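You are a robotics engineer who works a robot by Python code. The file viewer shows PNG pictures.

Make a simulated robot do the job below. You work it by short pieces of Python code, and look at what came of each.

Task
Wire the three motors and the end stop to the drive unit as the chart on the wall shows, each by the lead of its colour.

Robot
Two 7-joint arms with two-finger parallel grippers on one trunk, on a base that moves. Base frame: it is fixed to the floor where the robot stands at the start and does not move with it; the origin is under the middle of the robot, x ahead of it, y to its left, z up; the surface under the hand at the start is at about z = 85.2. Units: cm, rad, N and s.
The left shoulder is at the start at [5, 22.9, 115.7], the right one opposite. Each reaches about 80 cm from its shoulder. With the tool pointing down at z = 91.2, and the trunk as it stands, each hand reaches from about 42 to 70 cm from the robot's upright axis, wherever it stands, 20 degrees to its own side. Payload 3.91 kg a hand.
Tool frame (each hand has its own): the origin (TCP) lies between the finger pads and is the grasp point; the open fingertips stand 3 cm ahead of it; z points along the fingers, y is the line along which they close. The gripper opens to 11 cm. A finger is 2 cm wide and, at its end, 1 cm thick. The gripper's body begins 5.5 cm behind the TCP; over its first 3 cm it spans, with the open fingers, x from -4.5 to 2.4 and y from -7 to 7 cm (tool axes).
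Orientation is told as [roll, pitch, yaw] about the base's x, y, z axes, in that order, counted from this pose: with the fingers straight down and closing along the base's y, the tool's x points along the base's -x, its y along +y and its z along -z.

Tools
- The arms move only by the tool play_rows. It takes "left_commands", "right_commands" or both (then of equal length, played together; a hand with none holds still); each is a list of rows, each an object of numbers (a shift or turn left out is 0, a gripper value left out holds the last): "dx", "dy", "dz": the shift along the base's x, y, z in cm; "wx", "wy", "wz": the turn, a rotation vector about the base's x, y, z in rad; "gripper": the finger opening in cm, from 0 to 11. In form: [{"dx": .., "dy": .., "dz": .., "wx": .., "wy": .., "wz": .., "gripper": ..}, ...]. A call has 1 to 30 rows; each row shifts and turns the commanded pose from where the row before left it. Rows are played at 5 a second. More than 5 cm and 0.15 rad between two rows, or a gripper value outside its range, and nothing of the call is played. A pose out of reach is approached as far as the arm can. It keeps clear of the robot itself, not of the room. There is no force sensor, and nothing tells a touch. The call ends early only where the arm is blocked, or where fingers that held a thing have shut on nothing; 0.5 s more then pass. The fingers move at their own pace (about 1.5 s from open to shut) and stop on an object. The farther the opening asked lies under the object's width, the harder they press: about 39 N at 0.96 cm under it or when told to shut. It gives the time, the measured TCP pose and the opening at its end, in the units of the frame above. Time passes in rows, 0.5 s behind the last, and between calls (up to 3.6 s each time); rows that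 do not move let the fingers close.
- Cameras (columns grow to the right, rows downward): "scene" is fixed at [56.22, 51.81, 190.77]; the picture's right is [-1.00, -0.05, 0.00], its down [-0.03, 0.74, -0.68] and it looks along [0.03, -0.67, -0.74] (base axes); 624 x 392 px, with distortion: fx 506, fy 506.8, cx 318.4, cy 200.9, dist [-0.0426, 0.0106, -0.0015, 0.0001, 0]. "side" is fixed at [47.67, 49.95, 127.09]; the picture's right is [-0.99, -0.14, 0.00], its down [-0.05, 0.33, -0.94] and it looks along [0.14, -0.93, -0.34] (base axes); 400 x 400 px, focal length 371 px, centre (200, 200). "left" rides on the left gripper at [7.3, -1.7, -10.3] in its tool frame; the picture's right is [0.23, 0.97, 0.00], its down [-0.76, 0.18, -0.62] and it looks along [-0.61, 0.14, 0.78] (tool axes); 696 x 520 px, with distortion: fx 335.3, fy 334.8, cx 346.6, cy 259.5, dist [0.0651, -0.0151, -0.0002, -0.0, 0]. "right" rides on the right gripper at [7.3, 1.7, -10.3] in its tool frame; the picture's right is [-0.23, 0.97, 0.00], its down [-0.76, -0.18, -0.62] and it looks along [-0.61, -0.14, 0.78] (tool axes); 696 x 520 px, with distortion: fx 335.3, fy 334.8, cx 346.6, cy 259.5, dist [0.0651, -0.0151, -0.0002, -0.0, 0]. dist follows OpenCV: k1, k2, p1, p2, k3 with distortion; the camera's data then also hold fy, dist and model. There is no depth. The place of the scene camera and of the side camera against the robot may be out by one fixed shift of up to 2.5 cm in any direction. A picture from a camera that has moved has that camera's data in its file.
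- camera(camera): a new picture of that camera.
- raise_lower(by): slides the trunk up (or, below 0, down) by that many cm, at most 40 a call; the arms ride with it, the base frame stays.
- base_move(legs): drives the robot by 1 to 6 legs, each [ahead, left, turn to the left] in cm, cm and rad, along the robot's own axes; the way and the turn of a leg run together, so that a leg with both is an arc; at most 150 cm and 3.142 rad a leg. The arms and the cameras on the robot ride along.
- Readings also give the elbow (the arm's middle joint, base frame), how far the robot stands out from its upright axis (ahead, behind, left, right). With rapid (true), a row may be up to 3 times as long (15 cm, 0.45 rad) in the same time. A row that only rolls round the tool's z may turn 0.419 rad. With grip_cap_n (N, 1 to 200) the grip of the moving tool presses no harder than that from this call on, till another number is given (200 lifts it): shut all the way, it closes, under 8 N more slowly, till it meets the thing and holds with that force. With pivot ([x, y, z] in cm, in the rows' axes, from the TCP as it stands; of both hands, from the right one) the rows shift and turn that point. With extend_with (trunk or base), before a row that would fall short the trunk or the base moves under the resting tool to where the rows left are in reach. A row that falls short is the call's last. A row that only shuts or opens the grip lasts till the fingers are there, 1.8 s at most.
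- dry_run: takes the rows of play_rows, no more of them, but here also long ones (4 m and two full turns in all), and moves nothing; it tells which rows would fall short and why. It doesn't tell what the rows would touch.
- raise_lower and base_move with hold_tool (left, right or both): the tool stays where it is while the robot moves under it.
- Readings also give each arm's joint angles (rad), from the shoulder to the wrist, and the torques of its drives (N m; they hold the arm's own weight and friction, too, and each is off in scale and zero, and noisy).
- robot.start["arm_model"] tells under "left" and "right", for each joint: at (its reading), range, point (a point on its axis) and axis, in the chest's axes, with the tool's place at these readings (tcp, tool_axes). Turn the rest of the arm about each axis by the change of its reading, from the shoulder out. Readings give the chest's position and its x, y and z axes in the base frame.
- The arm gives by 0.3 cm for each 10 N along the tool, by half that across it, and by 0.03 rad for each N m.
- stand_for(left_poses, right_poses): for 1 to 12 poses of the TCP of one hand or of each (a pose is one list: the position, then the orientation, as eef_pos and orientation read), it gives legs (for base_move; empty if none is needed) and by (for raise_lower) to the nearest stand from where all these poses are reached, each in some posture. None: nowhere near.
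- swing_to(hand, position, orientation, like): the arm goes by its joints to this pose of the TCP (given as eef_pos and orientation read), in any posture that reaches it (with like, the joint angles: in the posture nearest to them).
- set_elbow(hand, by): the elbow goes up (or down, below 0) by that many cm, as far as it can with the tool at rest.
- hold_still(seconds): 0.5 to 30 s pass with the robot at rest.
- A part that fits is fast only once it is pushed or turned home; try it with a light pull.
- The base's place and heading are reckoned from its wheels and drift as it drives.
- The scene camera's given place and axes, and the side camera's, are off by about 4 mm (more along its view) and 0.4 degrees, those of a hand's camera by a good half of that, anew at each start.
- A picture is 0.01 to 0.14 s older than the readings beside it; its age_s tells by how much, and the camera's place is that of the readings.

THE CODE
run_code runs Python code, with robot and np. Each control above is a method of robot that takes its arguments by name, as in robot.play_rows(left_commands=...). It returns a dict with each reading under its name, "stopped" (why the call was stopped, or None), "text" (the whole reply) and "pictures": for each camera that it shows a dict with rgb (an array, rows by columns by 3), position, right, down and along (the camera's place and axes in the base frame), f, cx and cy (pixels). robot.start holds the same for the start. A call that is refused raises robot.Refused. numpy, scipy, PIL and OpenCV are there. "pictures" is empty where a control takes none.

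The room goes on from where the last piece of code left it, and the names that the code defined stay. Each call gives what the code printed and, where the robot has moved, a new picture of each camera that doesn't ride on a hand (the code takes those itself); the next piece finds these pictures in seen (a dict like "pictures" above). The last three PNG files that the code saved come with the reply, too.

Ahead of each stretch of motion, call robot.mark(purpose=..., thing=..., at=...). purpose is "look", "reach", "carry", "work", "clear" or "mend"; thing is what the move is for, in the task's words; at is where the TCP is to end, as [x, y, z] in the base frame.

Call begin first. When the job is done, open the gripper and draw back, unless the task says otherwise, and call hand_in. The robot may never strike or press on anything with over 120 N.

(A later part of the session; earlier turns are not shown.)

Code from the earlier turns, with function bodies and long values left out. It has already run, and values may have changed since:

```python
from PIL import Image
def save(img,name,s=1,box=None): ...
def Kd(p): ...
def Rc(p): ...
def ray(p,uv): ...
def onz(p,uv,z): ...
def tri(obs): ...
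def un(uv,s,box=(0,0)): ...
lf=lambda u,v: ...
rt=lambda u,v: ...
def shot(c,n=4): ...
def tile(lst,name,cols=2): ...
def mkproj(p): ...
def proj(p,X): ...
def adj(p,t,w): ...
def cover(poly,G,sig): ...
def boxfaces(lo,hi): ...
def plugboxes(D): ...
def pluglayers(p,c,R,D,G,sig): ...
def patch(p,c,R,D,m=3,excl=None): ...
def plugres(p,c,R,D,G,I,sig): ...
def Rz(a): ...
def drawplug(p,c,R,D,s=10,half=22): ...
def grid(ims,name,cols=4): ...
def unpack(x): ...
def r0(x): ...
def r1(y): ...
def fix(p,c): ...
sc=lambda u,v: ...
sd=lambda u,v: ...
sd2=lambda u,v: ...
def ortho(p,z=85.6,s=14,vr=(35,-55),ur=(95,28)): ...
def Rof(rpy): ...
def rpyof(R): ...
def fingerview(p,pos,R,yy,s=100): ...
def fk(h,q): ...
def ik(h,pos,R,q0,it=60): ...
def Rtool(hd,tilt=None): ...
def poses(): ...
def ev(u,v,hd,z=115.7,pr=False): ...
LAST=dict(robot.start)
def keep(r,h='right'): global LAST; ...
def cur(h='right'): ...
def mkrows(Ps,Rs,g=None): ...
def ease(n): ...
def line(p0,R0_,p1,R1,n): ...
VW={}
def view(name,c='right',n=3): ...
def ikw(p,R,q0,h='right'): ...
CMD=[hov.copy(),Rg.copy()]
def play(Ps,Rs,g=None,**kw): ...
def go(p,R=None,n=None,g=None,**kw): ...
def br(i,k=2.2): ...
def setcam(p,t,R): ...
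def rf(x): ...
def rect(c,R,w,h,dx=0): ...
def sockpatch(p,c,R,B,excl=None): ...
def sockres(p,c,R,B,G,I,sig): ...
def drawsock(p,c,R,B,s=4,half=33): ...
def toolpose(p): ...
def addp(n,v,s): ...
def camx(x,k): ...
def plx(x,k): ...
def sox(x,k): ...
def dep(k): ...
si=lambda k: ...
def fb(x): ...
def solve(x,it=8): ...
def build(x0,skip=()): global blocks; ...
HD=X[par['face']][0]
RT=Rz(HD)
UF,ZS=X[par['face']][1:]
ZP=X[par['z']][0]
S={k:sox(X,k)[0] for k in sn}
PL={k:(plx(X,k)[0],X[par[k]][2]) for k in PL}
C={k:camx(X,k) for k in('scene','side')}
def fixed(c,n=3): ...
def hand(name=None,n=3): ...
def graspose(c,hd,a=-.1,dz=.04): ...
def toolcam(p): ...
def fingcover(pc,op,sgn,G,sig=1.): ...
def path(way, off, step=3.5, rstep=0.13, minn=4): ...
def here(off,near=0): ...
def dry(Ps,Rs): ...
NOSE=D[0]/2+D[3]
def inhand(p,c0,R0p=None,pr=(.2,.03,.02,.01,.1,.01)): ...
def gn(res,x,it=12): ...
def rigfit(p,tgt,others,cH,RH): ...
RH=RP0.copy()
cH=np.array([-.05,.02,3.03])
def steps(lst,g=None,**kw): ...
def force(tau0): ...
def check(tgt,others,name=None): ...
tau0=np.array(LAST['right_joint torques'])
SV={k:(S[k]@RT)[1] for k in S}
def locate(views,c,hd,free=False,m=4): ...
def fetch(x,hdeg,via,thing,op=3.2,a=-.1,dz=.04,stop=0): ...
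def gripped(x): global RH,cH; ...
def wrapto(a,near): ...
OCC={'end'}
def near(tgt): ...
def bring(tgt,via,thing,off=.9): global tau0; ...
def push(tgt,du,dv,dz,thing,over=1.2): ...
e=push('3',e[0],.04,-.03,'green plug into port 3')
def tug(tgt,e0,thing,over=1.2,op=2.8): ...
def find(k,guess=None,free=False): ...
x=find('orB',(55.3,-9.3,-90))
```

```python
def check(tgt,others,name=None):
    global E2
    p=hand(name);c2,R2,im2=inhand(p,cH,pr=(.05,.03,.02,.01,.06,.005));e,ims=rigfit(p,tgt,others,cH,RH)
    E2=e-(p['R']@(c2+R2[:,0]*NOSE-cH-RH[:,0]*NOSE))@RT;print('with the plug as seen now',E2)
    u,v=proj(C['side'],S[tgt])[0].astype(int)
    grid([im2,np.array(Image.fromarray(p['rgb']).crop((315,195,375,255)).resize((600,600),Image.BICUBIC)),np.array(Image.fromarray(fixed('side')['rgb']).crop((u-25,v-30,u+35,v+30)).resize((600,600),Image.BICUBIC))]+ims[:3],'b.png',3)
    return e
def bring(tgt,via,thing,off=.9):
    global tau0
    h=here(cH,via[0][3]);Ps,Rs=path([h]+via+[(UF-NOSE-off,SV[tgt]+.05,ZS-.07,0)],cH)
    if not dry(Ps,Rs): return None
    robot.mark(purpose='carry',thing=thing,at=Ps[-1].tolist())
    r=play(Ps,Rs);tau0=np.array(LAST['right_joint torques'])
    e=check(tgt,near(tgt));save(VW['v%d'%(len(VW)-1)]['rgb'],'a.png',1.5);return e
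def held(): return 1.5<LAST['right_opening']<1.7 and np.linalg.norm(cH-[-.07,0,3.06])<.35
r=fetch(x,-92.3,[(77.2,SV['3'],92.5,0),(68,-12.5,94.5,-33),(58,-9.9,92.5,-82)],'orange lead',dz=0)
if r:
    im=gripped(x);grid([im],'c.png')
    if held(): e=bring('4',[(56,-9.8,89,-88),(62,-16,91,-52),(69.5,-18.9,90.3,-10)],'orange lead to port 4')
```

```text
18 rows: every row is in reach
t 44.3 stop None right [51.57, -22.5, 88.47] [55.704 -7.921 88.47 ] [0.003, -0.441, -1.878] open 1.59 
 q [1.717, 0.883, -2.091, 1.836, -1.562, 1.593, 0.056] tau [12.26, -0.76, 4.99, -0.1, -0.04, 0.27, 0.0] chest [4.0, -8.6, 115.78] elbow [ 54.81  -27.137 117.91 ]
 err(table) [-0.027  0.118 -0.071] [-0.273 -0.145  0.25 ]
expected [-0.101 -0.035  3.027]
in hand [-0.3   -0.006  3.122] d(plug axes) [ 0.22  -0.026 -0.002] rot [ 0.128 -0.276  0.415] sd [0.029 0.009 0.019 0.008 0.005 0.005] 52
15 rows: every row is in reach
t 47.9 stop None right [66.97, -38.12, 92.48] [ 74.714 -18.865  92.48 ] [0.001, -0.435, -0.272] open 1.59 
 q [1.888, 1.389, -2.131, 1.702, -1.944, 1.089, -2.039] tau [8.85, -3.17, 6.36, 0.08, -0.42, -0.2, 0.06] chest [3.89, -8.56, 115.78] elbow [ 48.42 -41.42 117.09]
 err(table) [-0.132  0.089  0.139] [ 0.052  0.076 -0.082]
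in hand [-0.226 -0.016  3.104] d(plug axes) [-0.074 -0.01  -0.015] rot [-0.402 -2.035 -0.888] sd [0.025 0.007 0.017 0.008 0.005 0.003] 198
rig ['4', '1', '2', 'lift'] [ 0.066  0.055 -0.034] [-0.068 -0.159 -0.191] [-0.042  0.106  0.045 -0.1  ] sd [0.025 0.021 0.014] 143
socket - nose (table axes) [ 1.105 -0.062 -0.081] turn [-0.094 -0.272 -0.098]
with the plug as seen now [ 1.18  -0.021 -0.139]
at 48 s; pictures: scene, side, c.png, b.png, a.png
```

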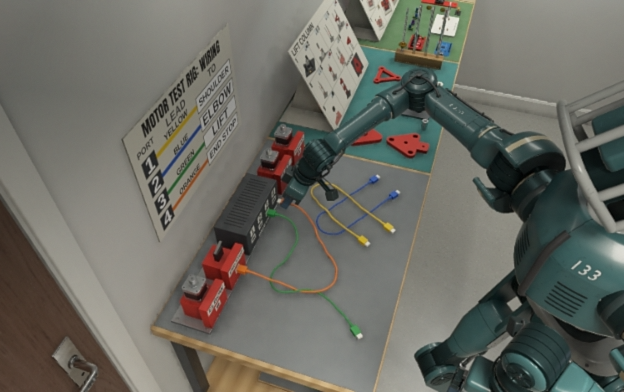

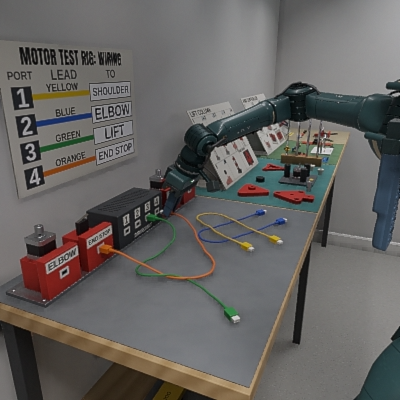

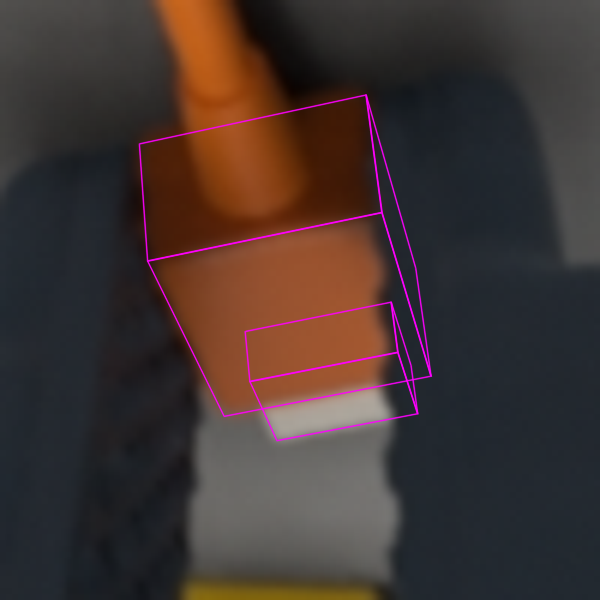

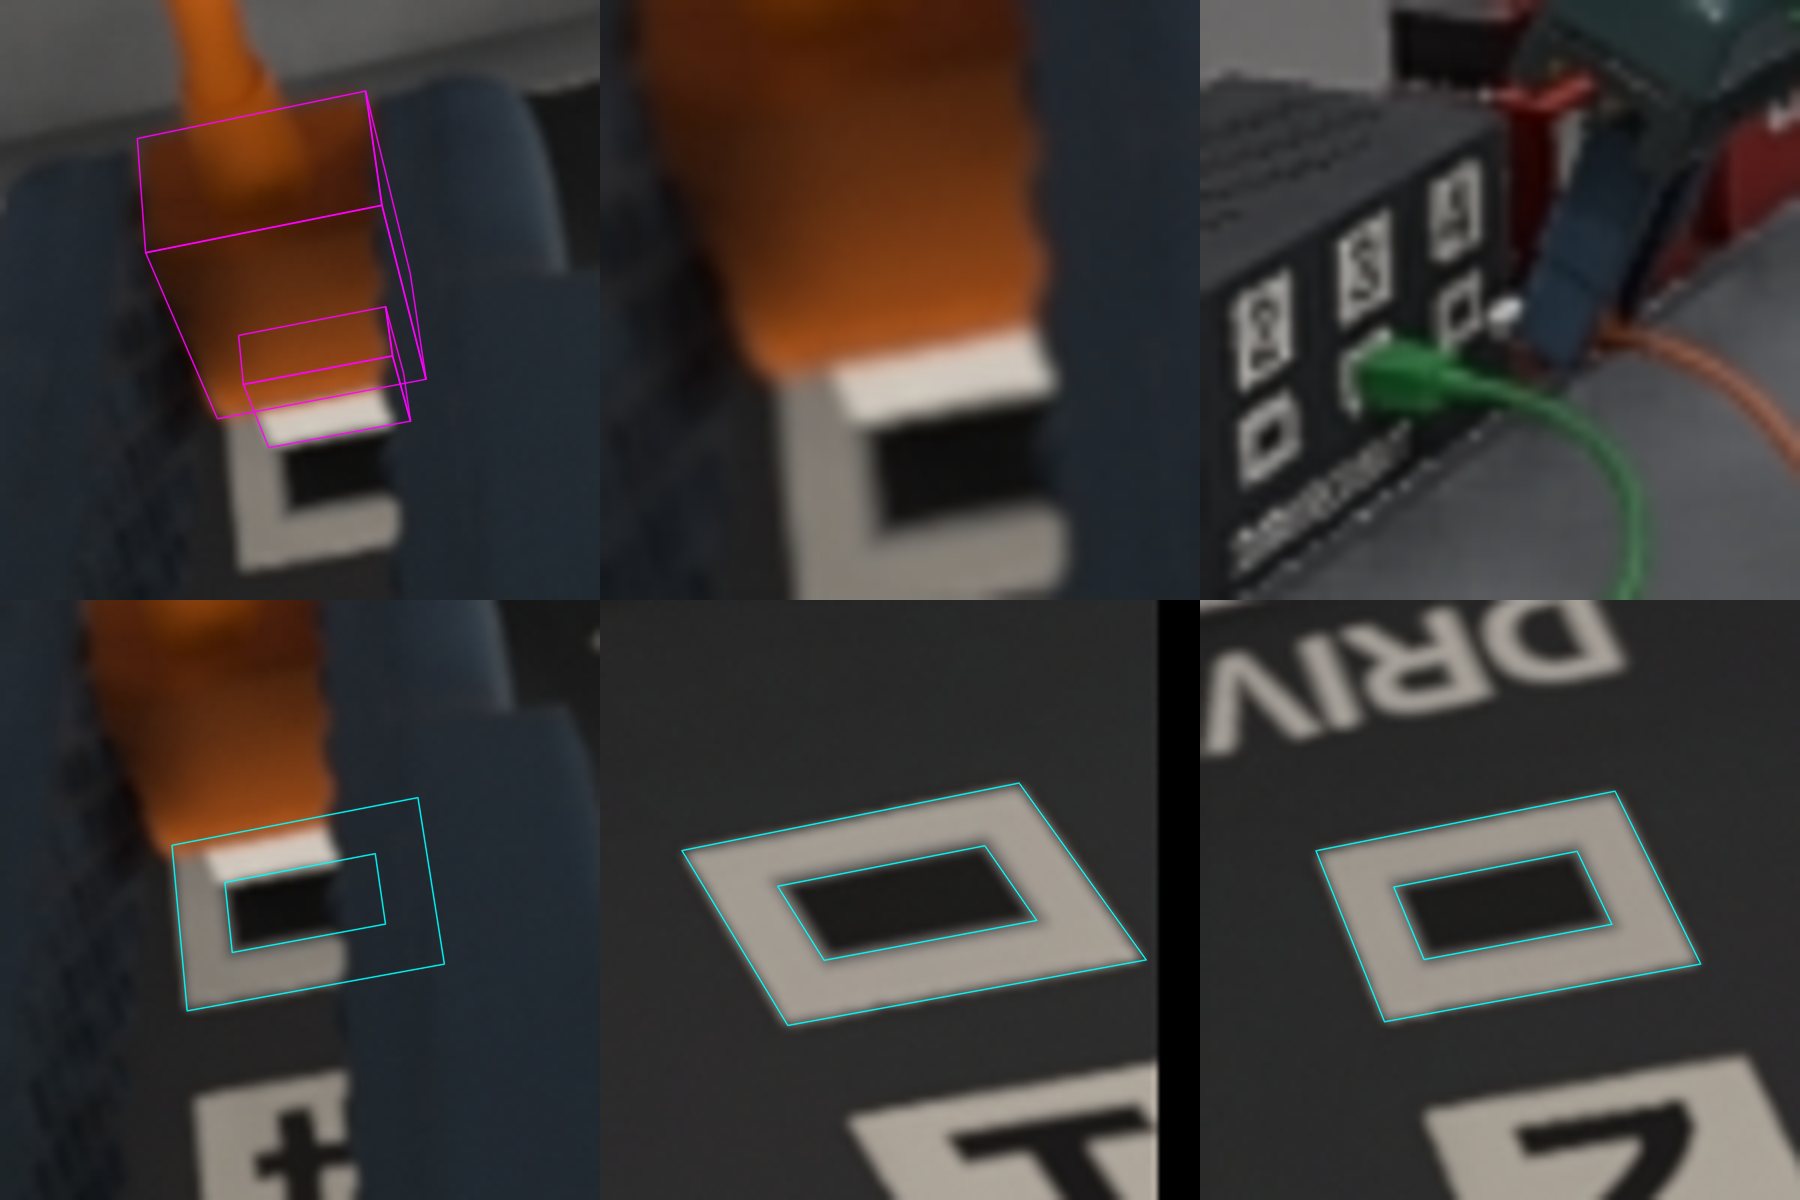

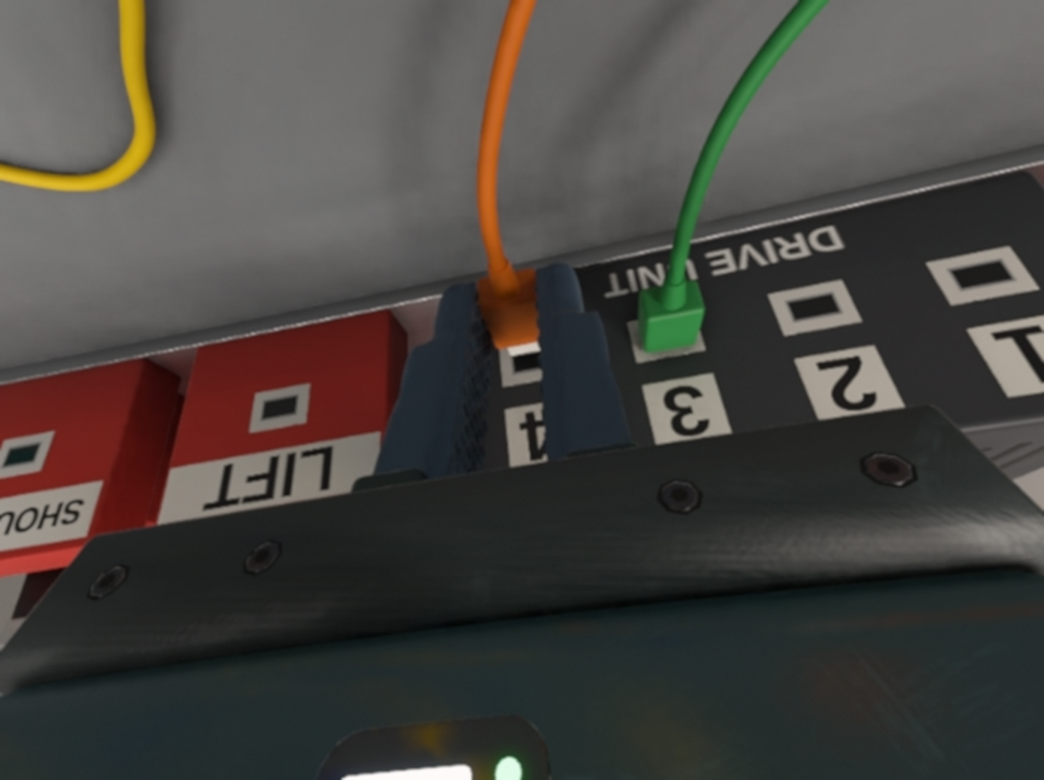

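```python
e=push('4',1.12,0,-.03,'orange plug into port 4')
if e[0]<-.76:
    ok=tug('4',e,'orange plug in port 4')
    save(ortho(fixed('scene')),'c.png')
```

```text
t 49.8 stop None right [69.12, -38.71, 92.47] [ 76.944 -18.86   92.47 ] [-0.004, -0.412, -0.269] open 1.59 
 q [1.859, 1.323, -2.121, 1.569, -1.859, 1.063, -2.126] tau [13.95, -4.15, 9.64, -6.04, -3.02, -2.55, -0.01] chest [3.71, -8.47, 115.77] elbow [ 49.714 -40.024 117.42 ]
 err(table) [-1.08   0.095  0.159] [-0.21   1.394 -0.029]
force est [22.091  0.807  0.006]
in hand [-0.22   0.018  3.097] d(plug axes) [-0.083  0.024 -0.011] rot [-0.429 -1.468 -0.079] sd [0.026 0.01  0.017 0.009 0.009 0.004] 83
rig ['4', '1', '2', 'lift'] [0.11  0.067 0.004] [-0.104 -0.189 -0.115] [ 0.     0.097  0.031 -0.117] sd [0.022 0.025 0.015] 156
socket - nose (table axes) [-1.009  0.033  0.01 ] turn [ 0.104 -1.585 -0.171]
with the plug as seen now [-0.927  0.012 -0.033]
t 50.7 stop None right [69.0, -38.71, 92.36] [ 76.828 -18.892  92.36 ] [0.001, -0.441, -0.272] open 1.59 
 q [1.861, 1.349, -2.117, 1.614, -1.913, 1.056, -2.084] tau [8.39, -2.8, 5.88, 1.41, 0.39, 0.25, 0.03] chest [4.0, -8.62, 115.76] elbow [ 49.1   -40.392 117.01 ]
 err(table) [0.305 0.063 0.049] [ 0.052 -0.267 -0.082]
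force est [-5.943 -0.726  1.898]
rig ['4', '1', '2', 'lift'] [0.175 0.092 0.014] [-0.052 -0.205 -0.15 ] [-0.     0.096  0.032 -0.113] sd [0.022 0.025 0.015] 152
socket - nose (table axes) [-1.006  0.035 -0.009] turn [-0.129  0.103 -0.099]
t 51.4 stop None right [68.86, -38.68, 92.28] [ 76.685 -18.9    92.28 ] [0.003, -0.436, -0.27] open 2.73 
 q [1.859, 1.346, -2.115, 1.609, -1.908, 1.056, -2.087] tau [10.3, -2.55, 6.32, -0.19, -0.26, -0.13, -0.01] chest [4.03, -8.62, 115.85] elbow [ 49.1   -40.392 117.01 ]
 err(table) [-0.158  0.054 -0.031] [0.156 0.019 0.081]
at 51 s; pictures: scene, side, b.png, a.png, c.png
```

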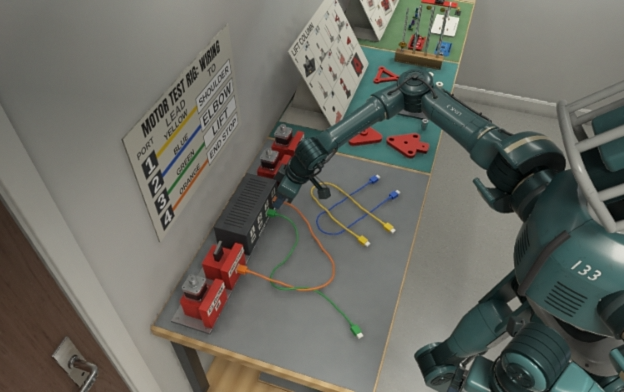

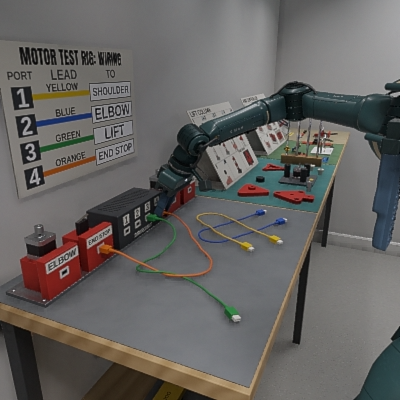

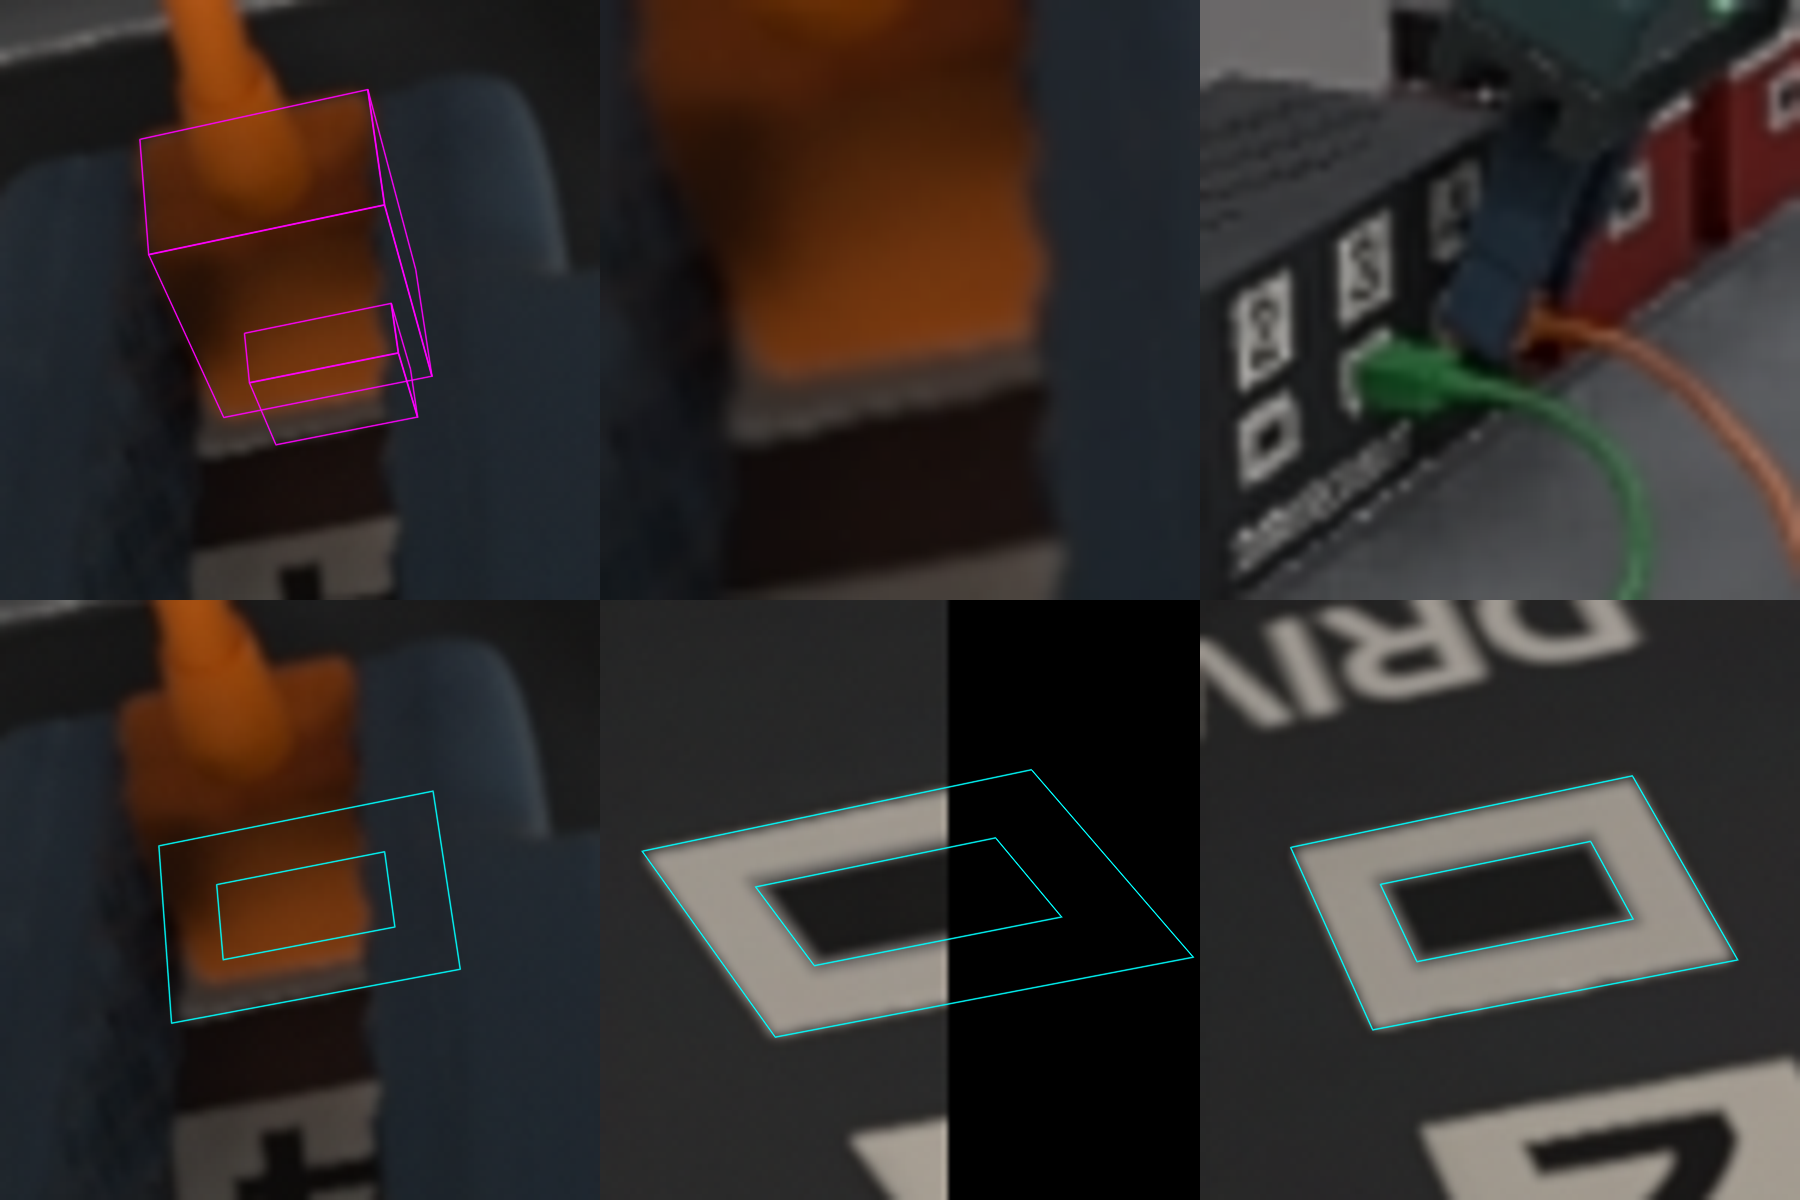

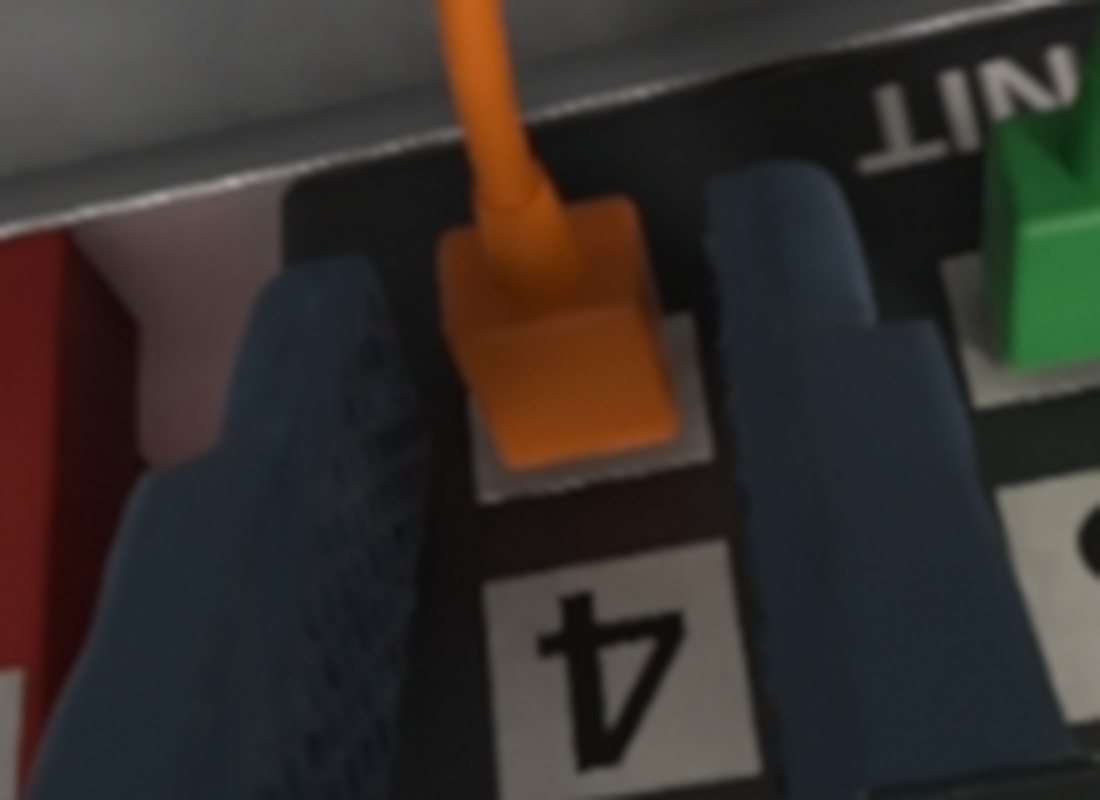

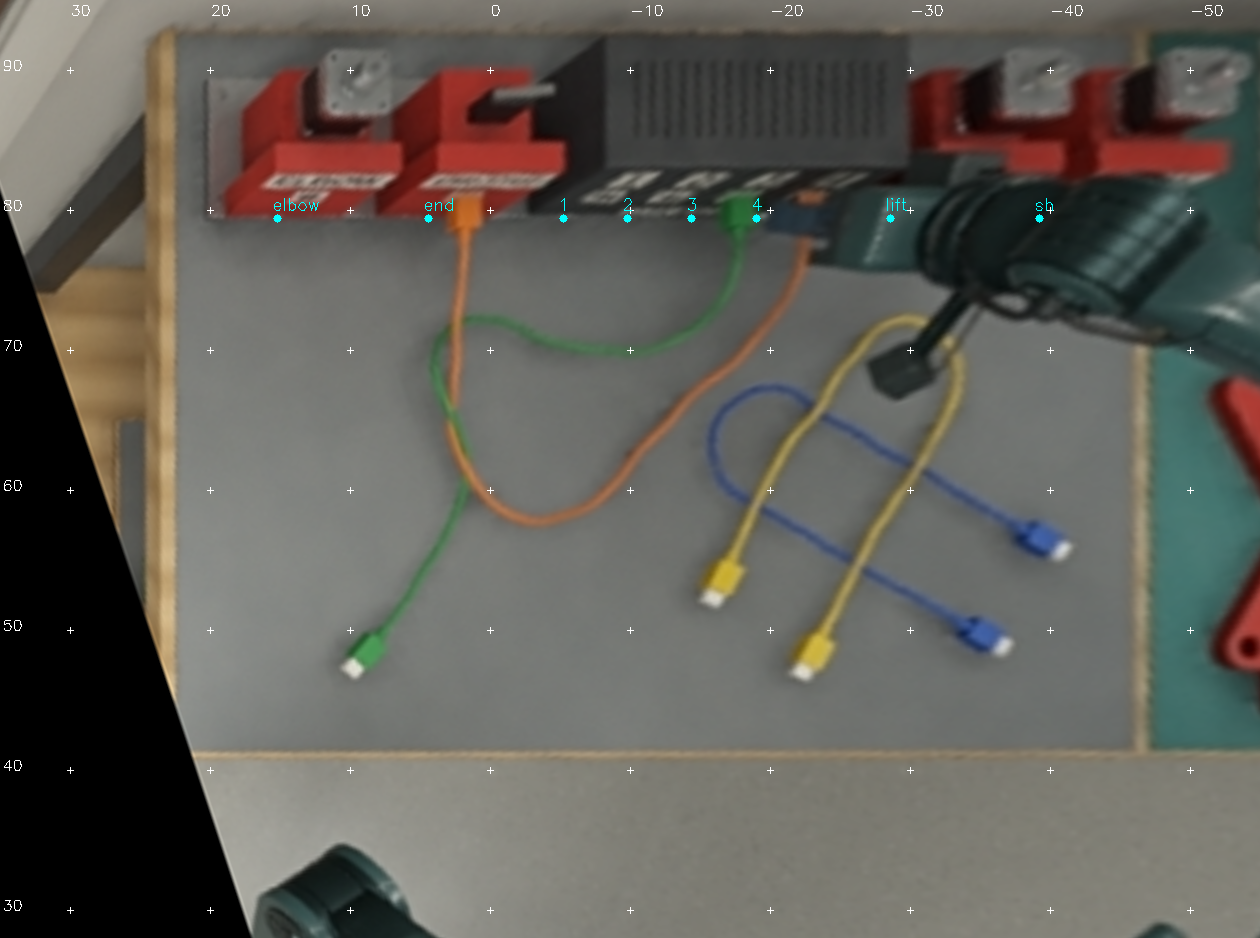

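```python
x=find('yelA');print(PL['yelA'][0]@RT)
x[:3]=.5*(x[:3]+PL['yelA'][0])
hdeg=wrapto(np.degrees(x[5]-HD),-200)
r=fetch(x,hdeg,[(77,SV['4'],92.5,0),(68,-21,95.5,-50),(52,-23.5,93,-185)],'yellow lead',dz=0)
if r:
    im=gripped(x);grid([im],'c.png')
    if held():
        e=bring('1',[(48.8,-23.2,90,-200),(56,-27,97,-130),(64,-20,98,-55),(69,-7.5,92.5,-8)],'yellow lead to port 1')
        save(ortho(fixed('scene')),'c.png')
```

```text
plug at [ 48.422 -22.73   85.823] heading 151.6894800021677 roll,pitch [0. 0.] 23.1
[ 48.416 -22.705  85.823]
36 rows: every row is in reach
t 60.3 stop None right [41.47, -35.74, 88.58] [ 49.504 -23.377  88.58 ] [0.005, -0.436, 2.377] open 1.59 
 q [1.906, 1.845, -2.185, 2.082, -1.36, 1.442, 1.368] tau [3.43, -3.67, 4.73, 1.03, 0.32, 0.03, 0.0] chest [3.94, -8.43, 115.82] elbow [ 37.921 -49.744 112.38 ]
 err(table) [-0.119 -0.01   0.039] [-0.238  0.106  0.102]
expected [ 0.012 -0.153  3.043]
in hand [-0.05   0.038  3.087] d(plug axes) [ 0.075  0.018 -0.013] rot [-0.497  2.589 -0.593] sd [0.028 0.008 0.019 0.008 0.004 0.004] 215
31 rows: every row is in reach
t 67.8 stop None right [70.93, -24.9, 92.38] [75.003 -5.068 92.38 ] [-0.003, -0.437, -0.269] open 1.59 
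 q [1.836, 0.97, -2.152, 1.539, -1.855, 1.082, -1.796] tau [13.88, -1.64, 5.84, -0.94, -0.41, -0.24, 0.09] chest [3.95, -8.44, 115.79] elbow [ 53.844 -30.019 119.36 ]
 err(table) [-0.085  0.166 -0.035] [-0.156 -0.038 -0.007]
in hand [0.017 0.013 3.074] d(plug axes) [-0.066 -0.025 -0.017] rot [-0.334  0.501 -0.76 ] sd [0.024 0.007 0.017 0.008 0.004 0.003] 139
rig ['1', '2'] [-0.01   0.041 -0.072] [-0.054 -0.011  0.034] [ 0.018 -0.011] sd [0.072 0.036 0.042] 12
socket - nose (table axes) [ 0.98  -0.076  0.018] turn [ 0.1   -0.012  0.032]
with the plug as seen now [ 1.047 -0.023  0.053]
at 68 s; pictures: scene, side, b.png, a.png, c.png
```

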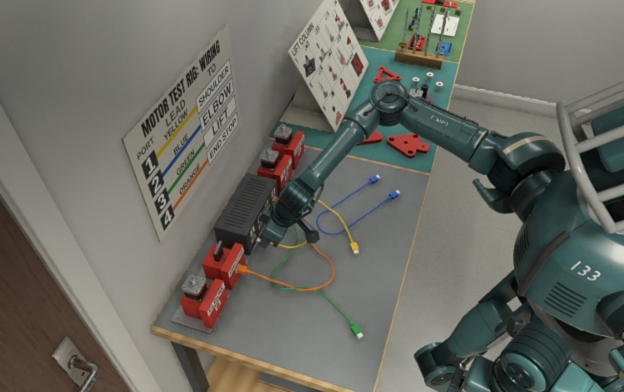

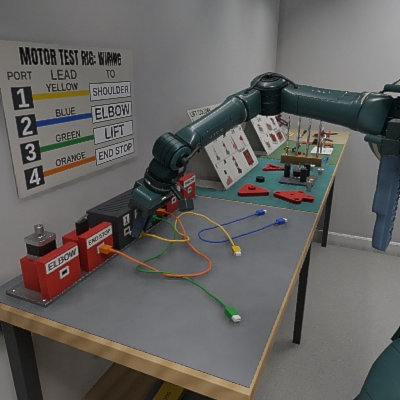

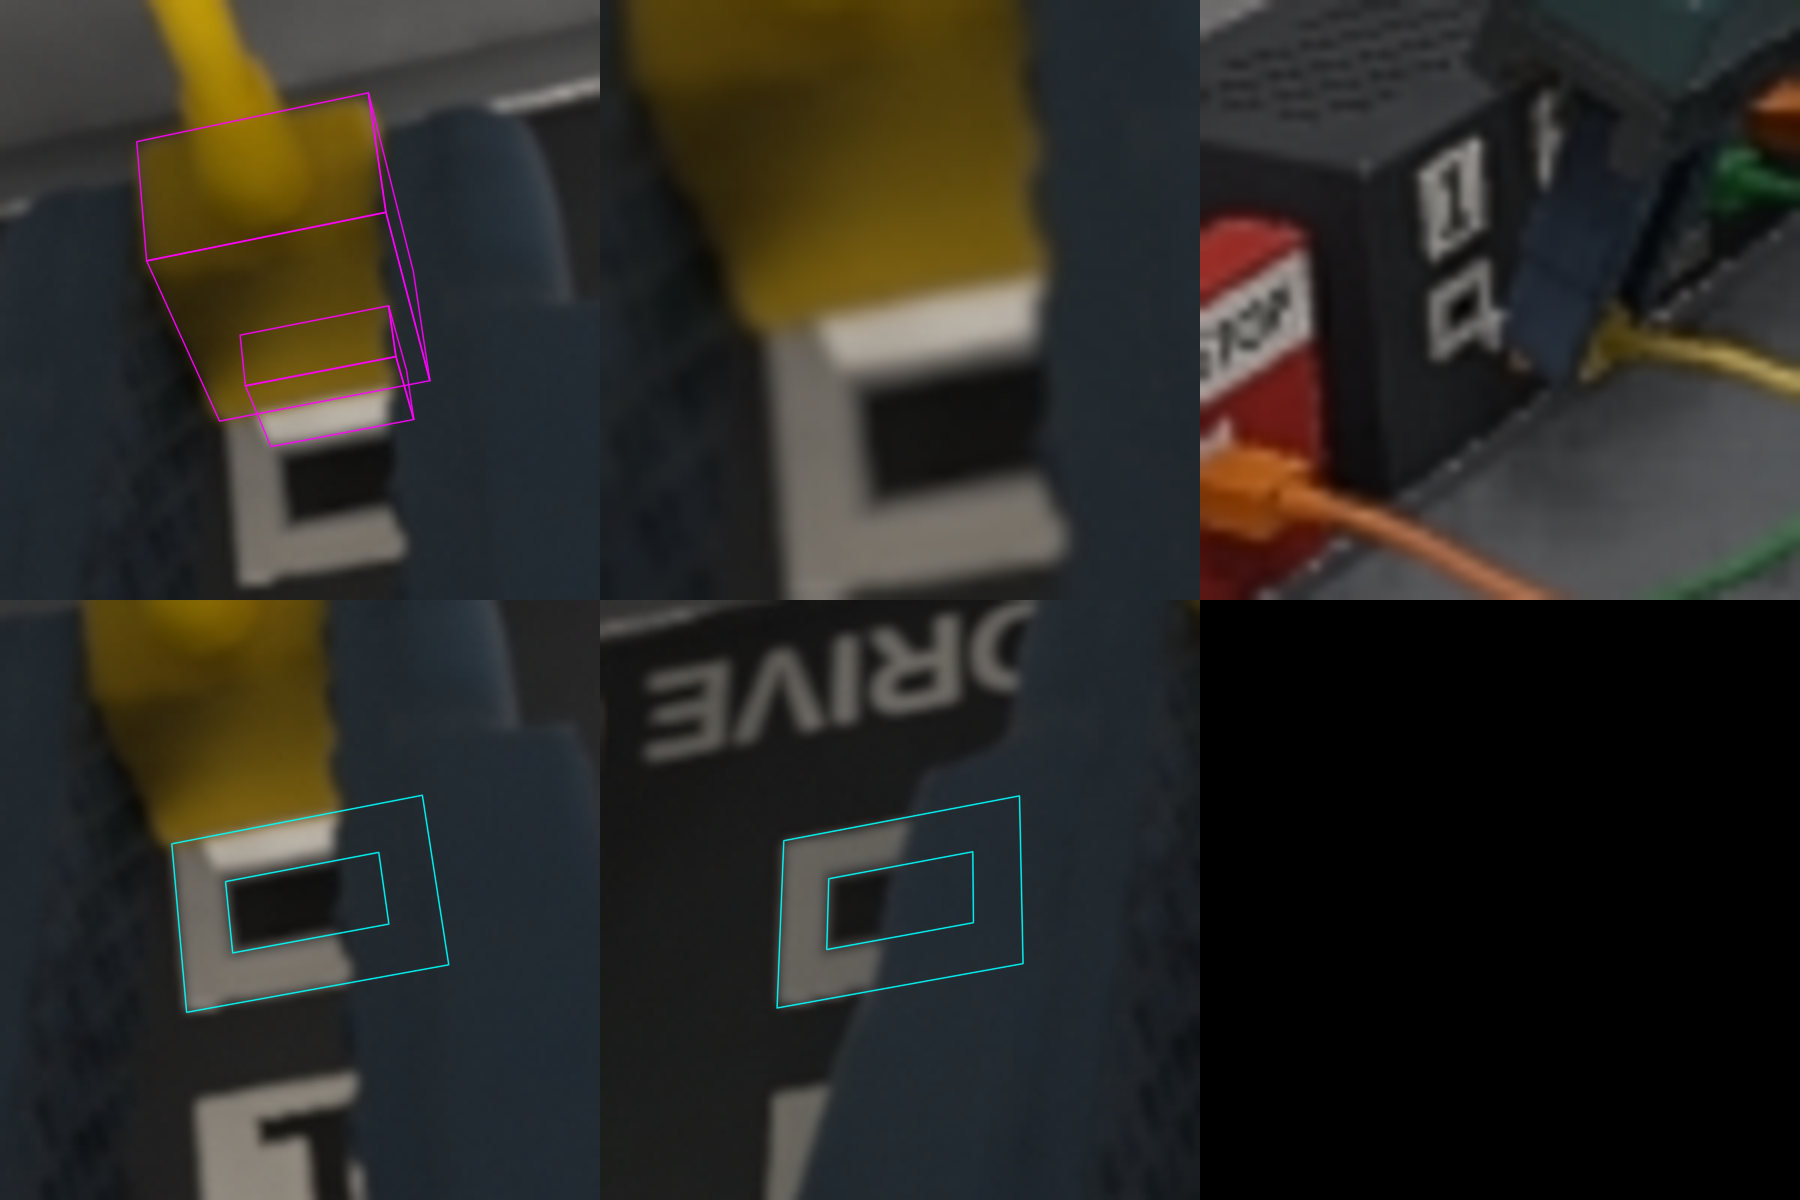

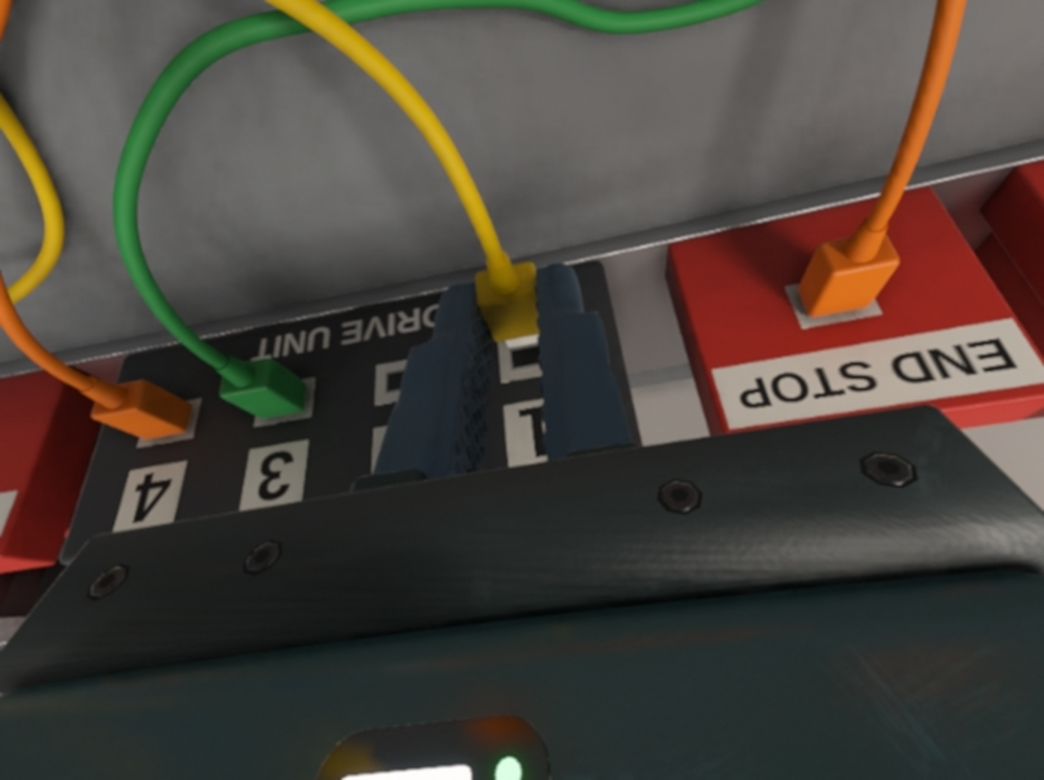

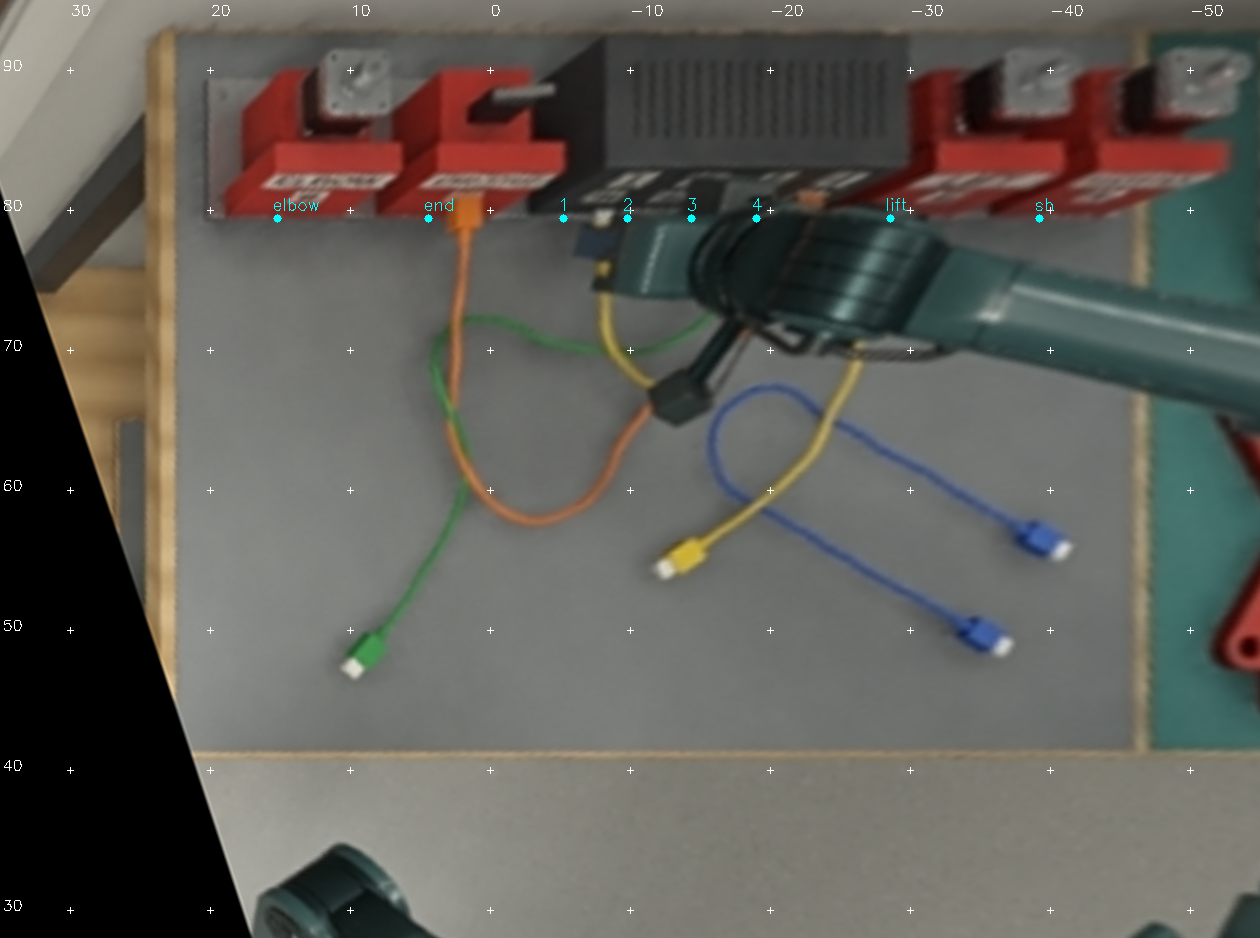

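```python
for k in S: S[k]=S[k]+RT@[.09,.06,-.07]
p=VW['v%d'%(len(VW)-1)];e=check('1',near('1'))
em=.3*e+.7*E2;print(em)
e=push('1',em[0],em[1]+.03,em[2]+.06,'yellow plug into port 1')
if .5*E2[0]+.866*E2[2]<-.38:
    ok=tug('1',e,'yellow plug in port 1')
    x=find('yelB',(55.3,-13.8,119))
```

```text
in hand [0.017 0.013 3.074] d(plug axes) [-0.066 -0.026 -0.017] rot [-0.348  0.484 -0.793] sd [0.024 0.007 0.017 0.008 0.004 0.003] 149
rig ['1', '2'] [-0.043 -0.032 -0.035] [-0.048 -0.009  0.024] [ 0.02  -0.025] sd [0.072 0.036 0.042] 12
socket - nose (table axes) [ 1.037 -0.086 -0.014] turn [ 0.106 -0.01   0.022]
with the plug as seen now [ 1.104 -0.032  0.02 ]
[ 1.084 -0.049  0.01 ]
t 69.7 stop None right [72.86, -25.5, 92.67] [77.023 -5.131 92.67 ] [-0.004, -0.415, -0.266] open 1.59 
 q [1.806, 0.935, -2.129, 1.414, -1.778, 1.066, -1.908] tau [16.53, 0.4, 6.39, -8.06, -3.36, -1.55, -0.06] chest [3.69, -8.54, 115.67] elbow [ 53.904 -29.11  119.17 ]
 err(table) [-1.206  0.121  0.185] [-0.211  1.222  0.143]
force est [22.285  1.616 -3.853]
in hand [0.021 0.043 3.042] d(plug axes) [-0.084  0.005  0.011] rot [-1.287  3.198 -0.022] sd [0.024 0.009 0.017 0.008 0.009 0.004] 113
rig ['1', '2'] [ 0.063 -0.07  -0.018] [ 0.006 -0.02   0.007] [-0.    -0.011] sd [0.059 0.046 0.043] 15
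socket - nose (table axes) [-0.874 -0.108 -0.159] turn [ 0.173 -1.284 -0.12 ]
with the plug as seen now [-0.785 -0.111 -0.058]
t 70.5 stop None right [72.84, -25.45, 92.53] [76.99  -5.088 92.53 ] [0.002, -0.448, -0.271] open 1.59 
 q [1.817, 0.953, -2.136, 1.464, -1.838, 1.061, -1.848] tau [12.58, -2.93, 5.05, 0.96, 0.74, 0.5, 0.08] chest [4.14, -8.54, 115.7] elbow [ 54.047 -29.59  119.5  ]
 err(table) [0.262 0.164 0.045] [ 0.103 -0.669  0.   ]
force est [-6.146  0.118 -0.43 ]
rig ['1', '2'] [ 0.086 -0.028 -0.03 ] [ 0.007 -0.021  0.012] [-0.    -0.004] sd [0.061 0.046 0.042] 16
socket - nose (table axes) [-0.87  -0.109 -0.172] turn [-0.052  0.626  0.016]
t 71.1 stop None right [72.7, -25.6, 92.54] [76.895 -5.27  92.54 ] [-0.001, -0.439, -0.269] open 2.76 
 q [1.815, 0.955, -2.135, 1.457, -1.827, 1.063, -1.862] tau [13.3, -1.95, 5.95, -0.93, -0.31, -0.09, 0.02] chest [4.01, -8.54, 115.64] elbow [ 54.002 -29.654 119.32 ]
 err(table) [-0.153 -0.018  0.055] [-0.052 -0.153  0.041]
plug at [ 55.266 -13.509  85.823] heading 123.36713483333347 roll,pitch [0. 0.] 27.0
at 71 s; pictures: scene, side, a.png, b.png, c.png
```

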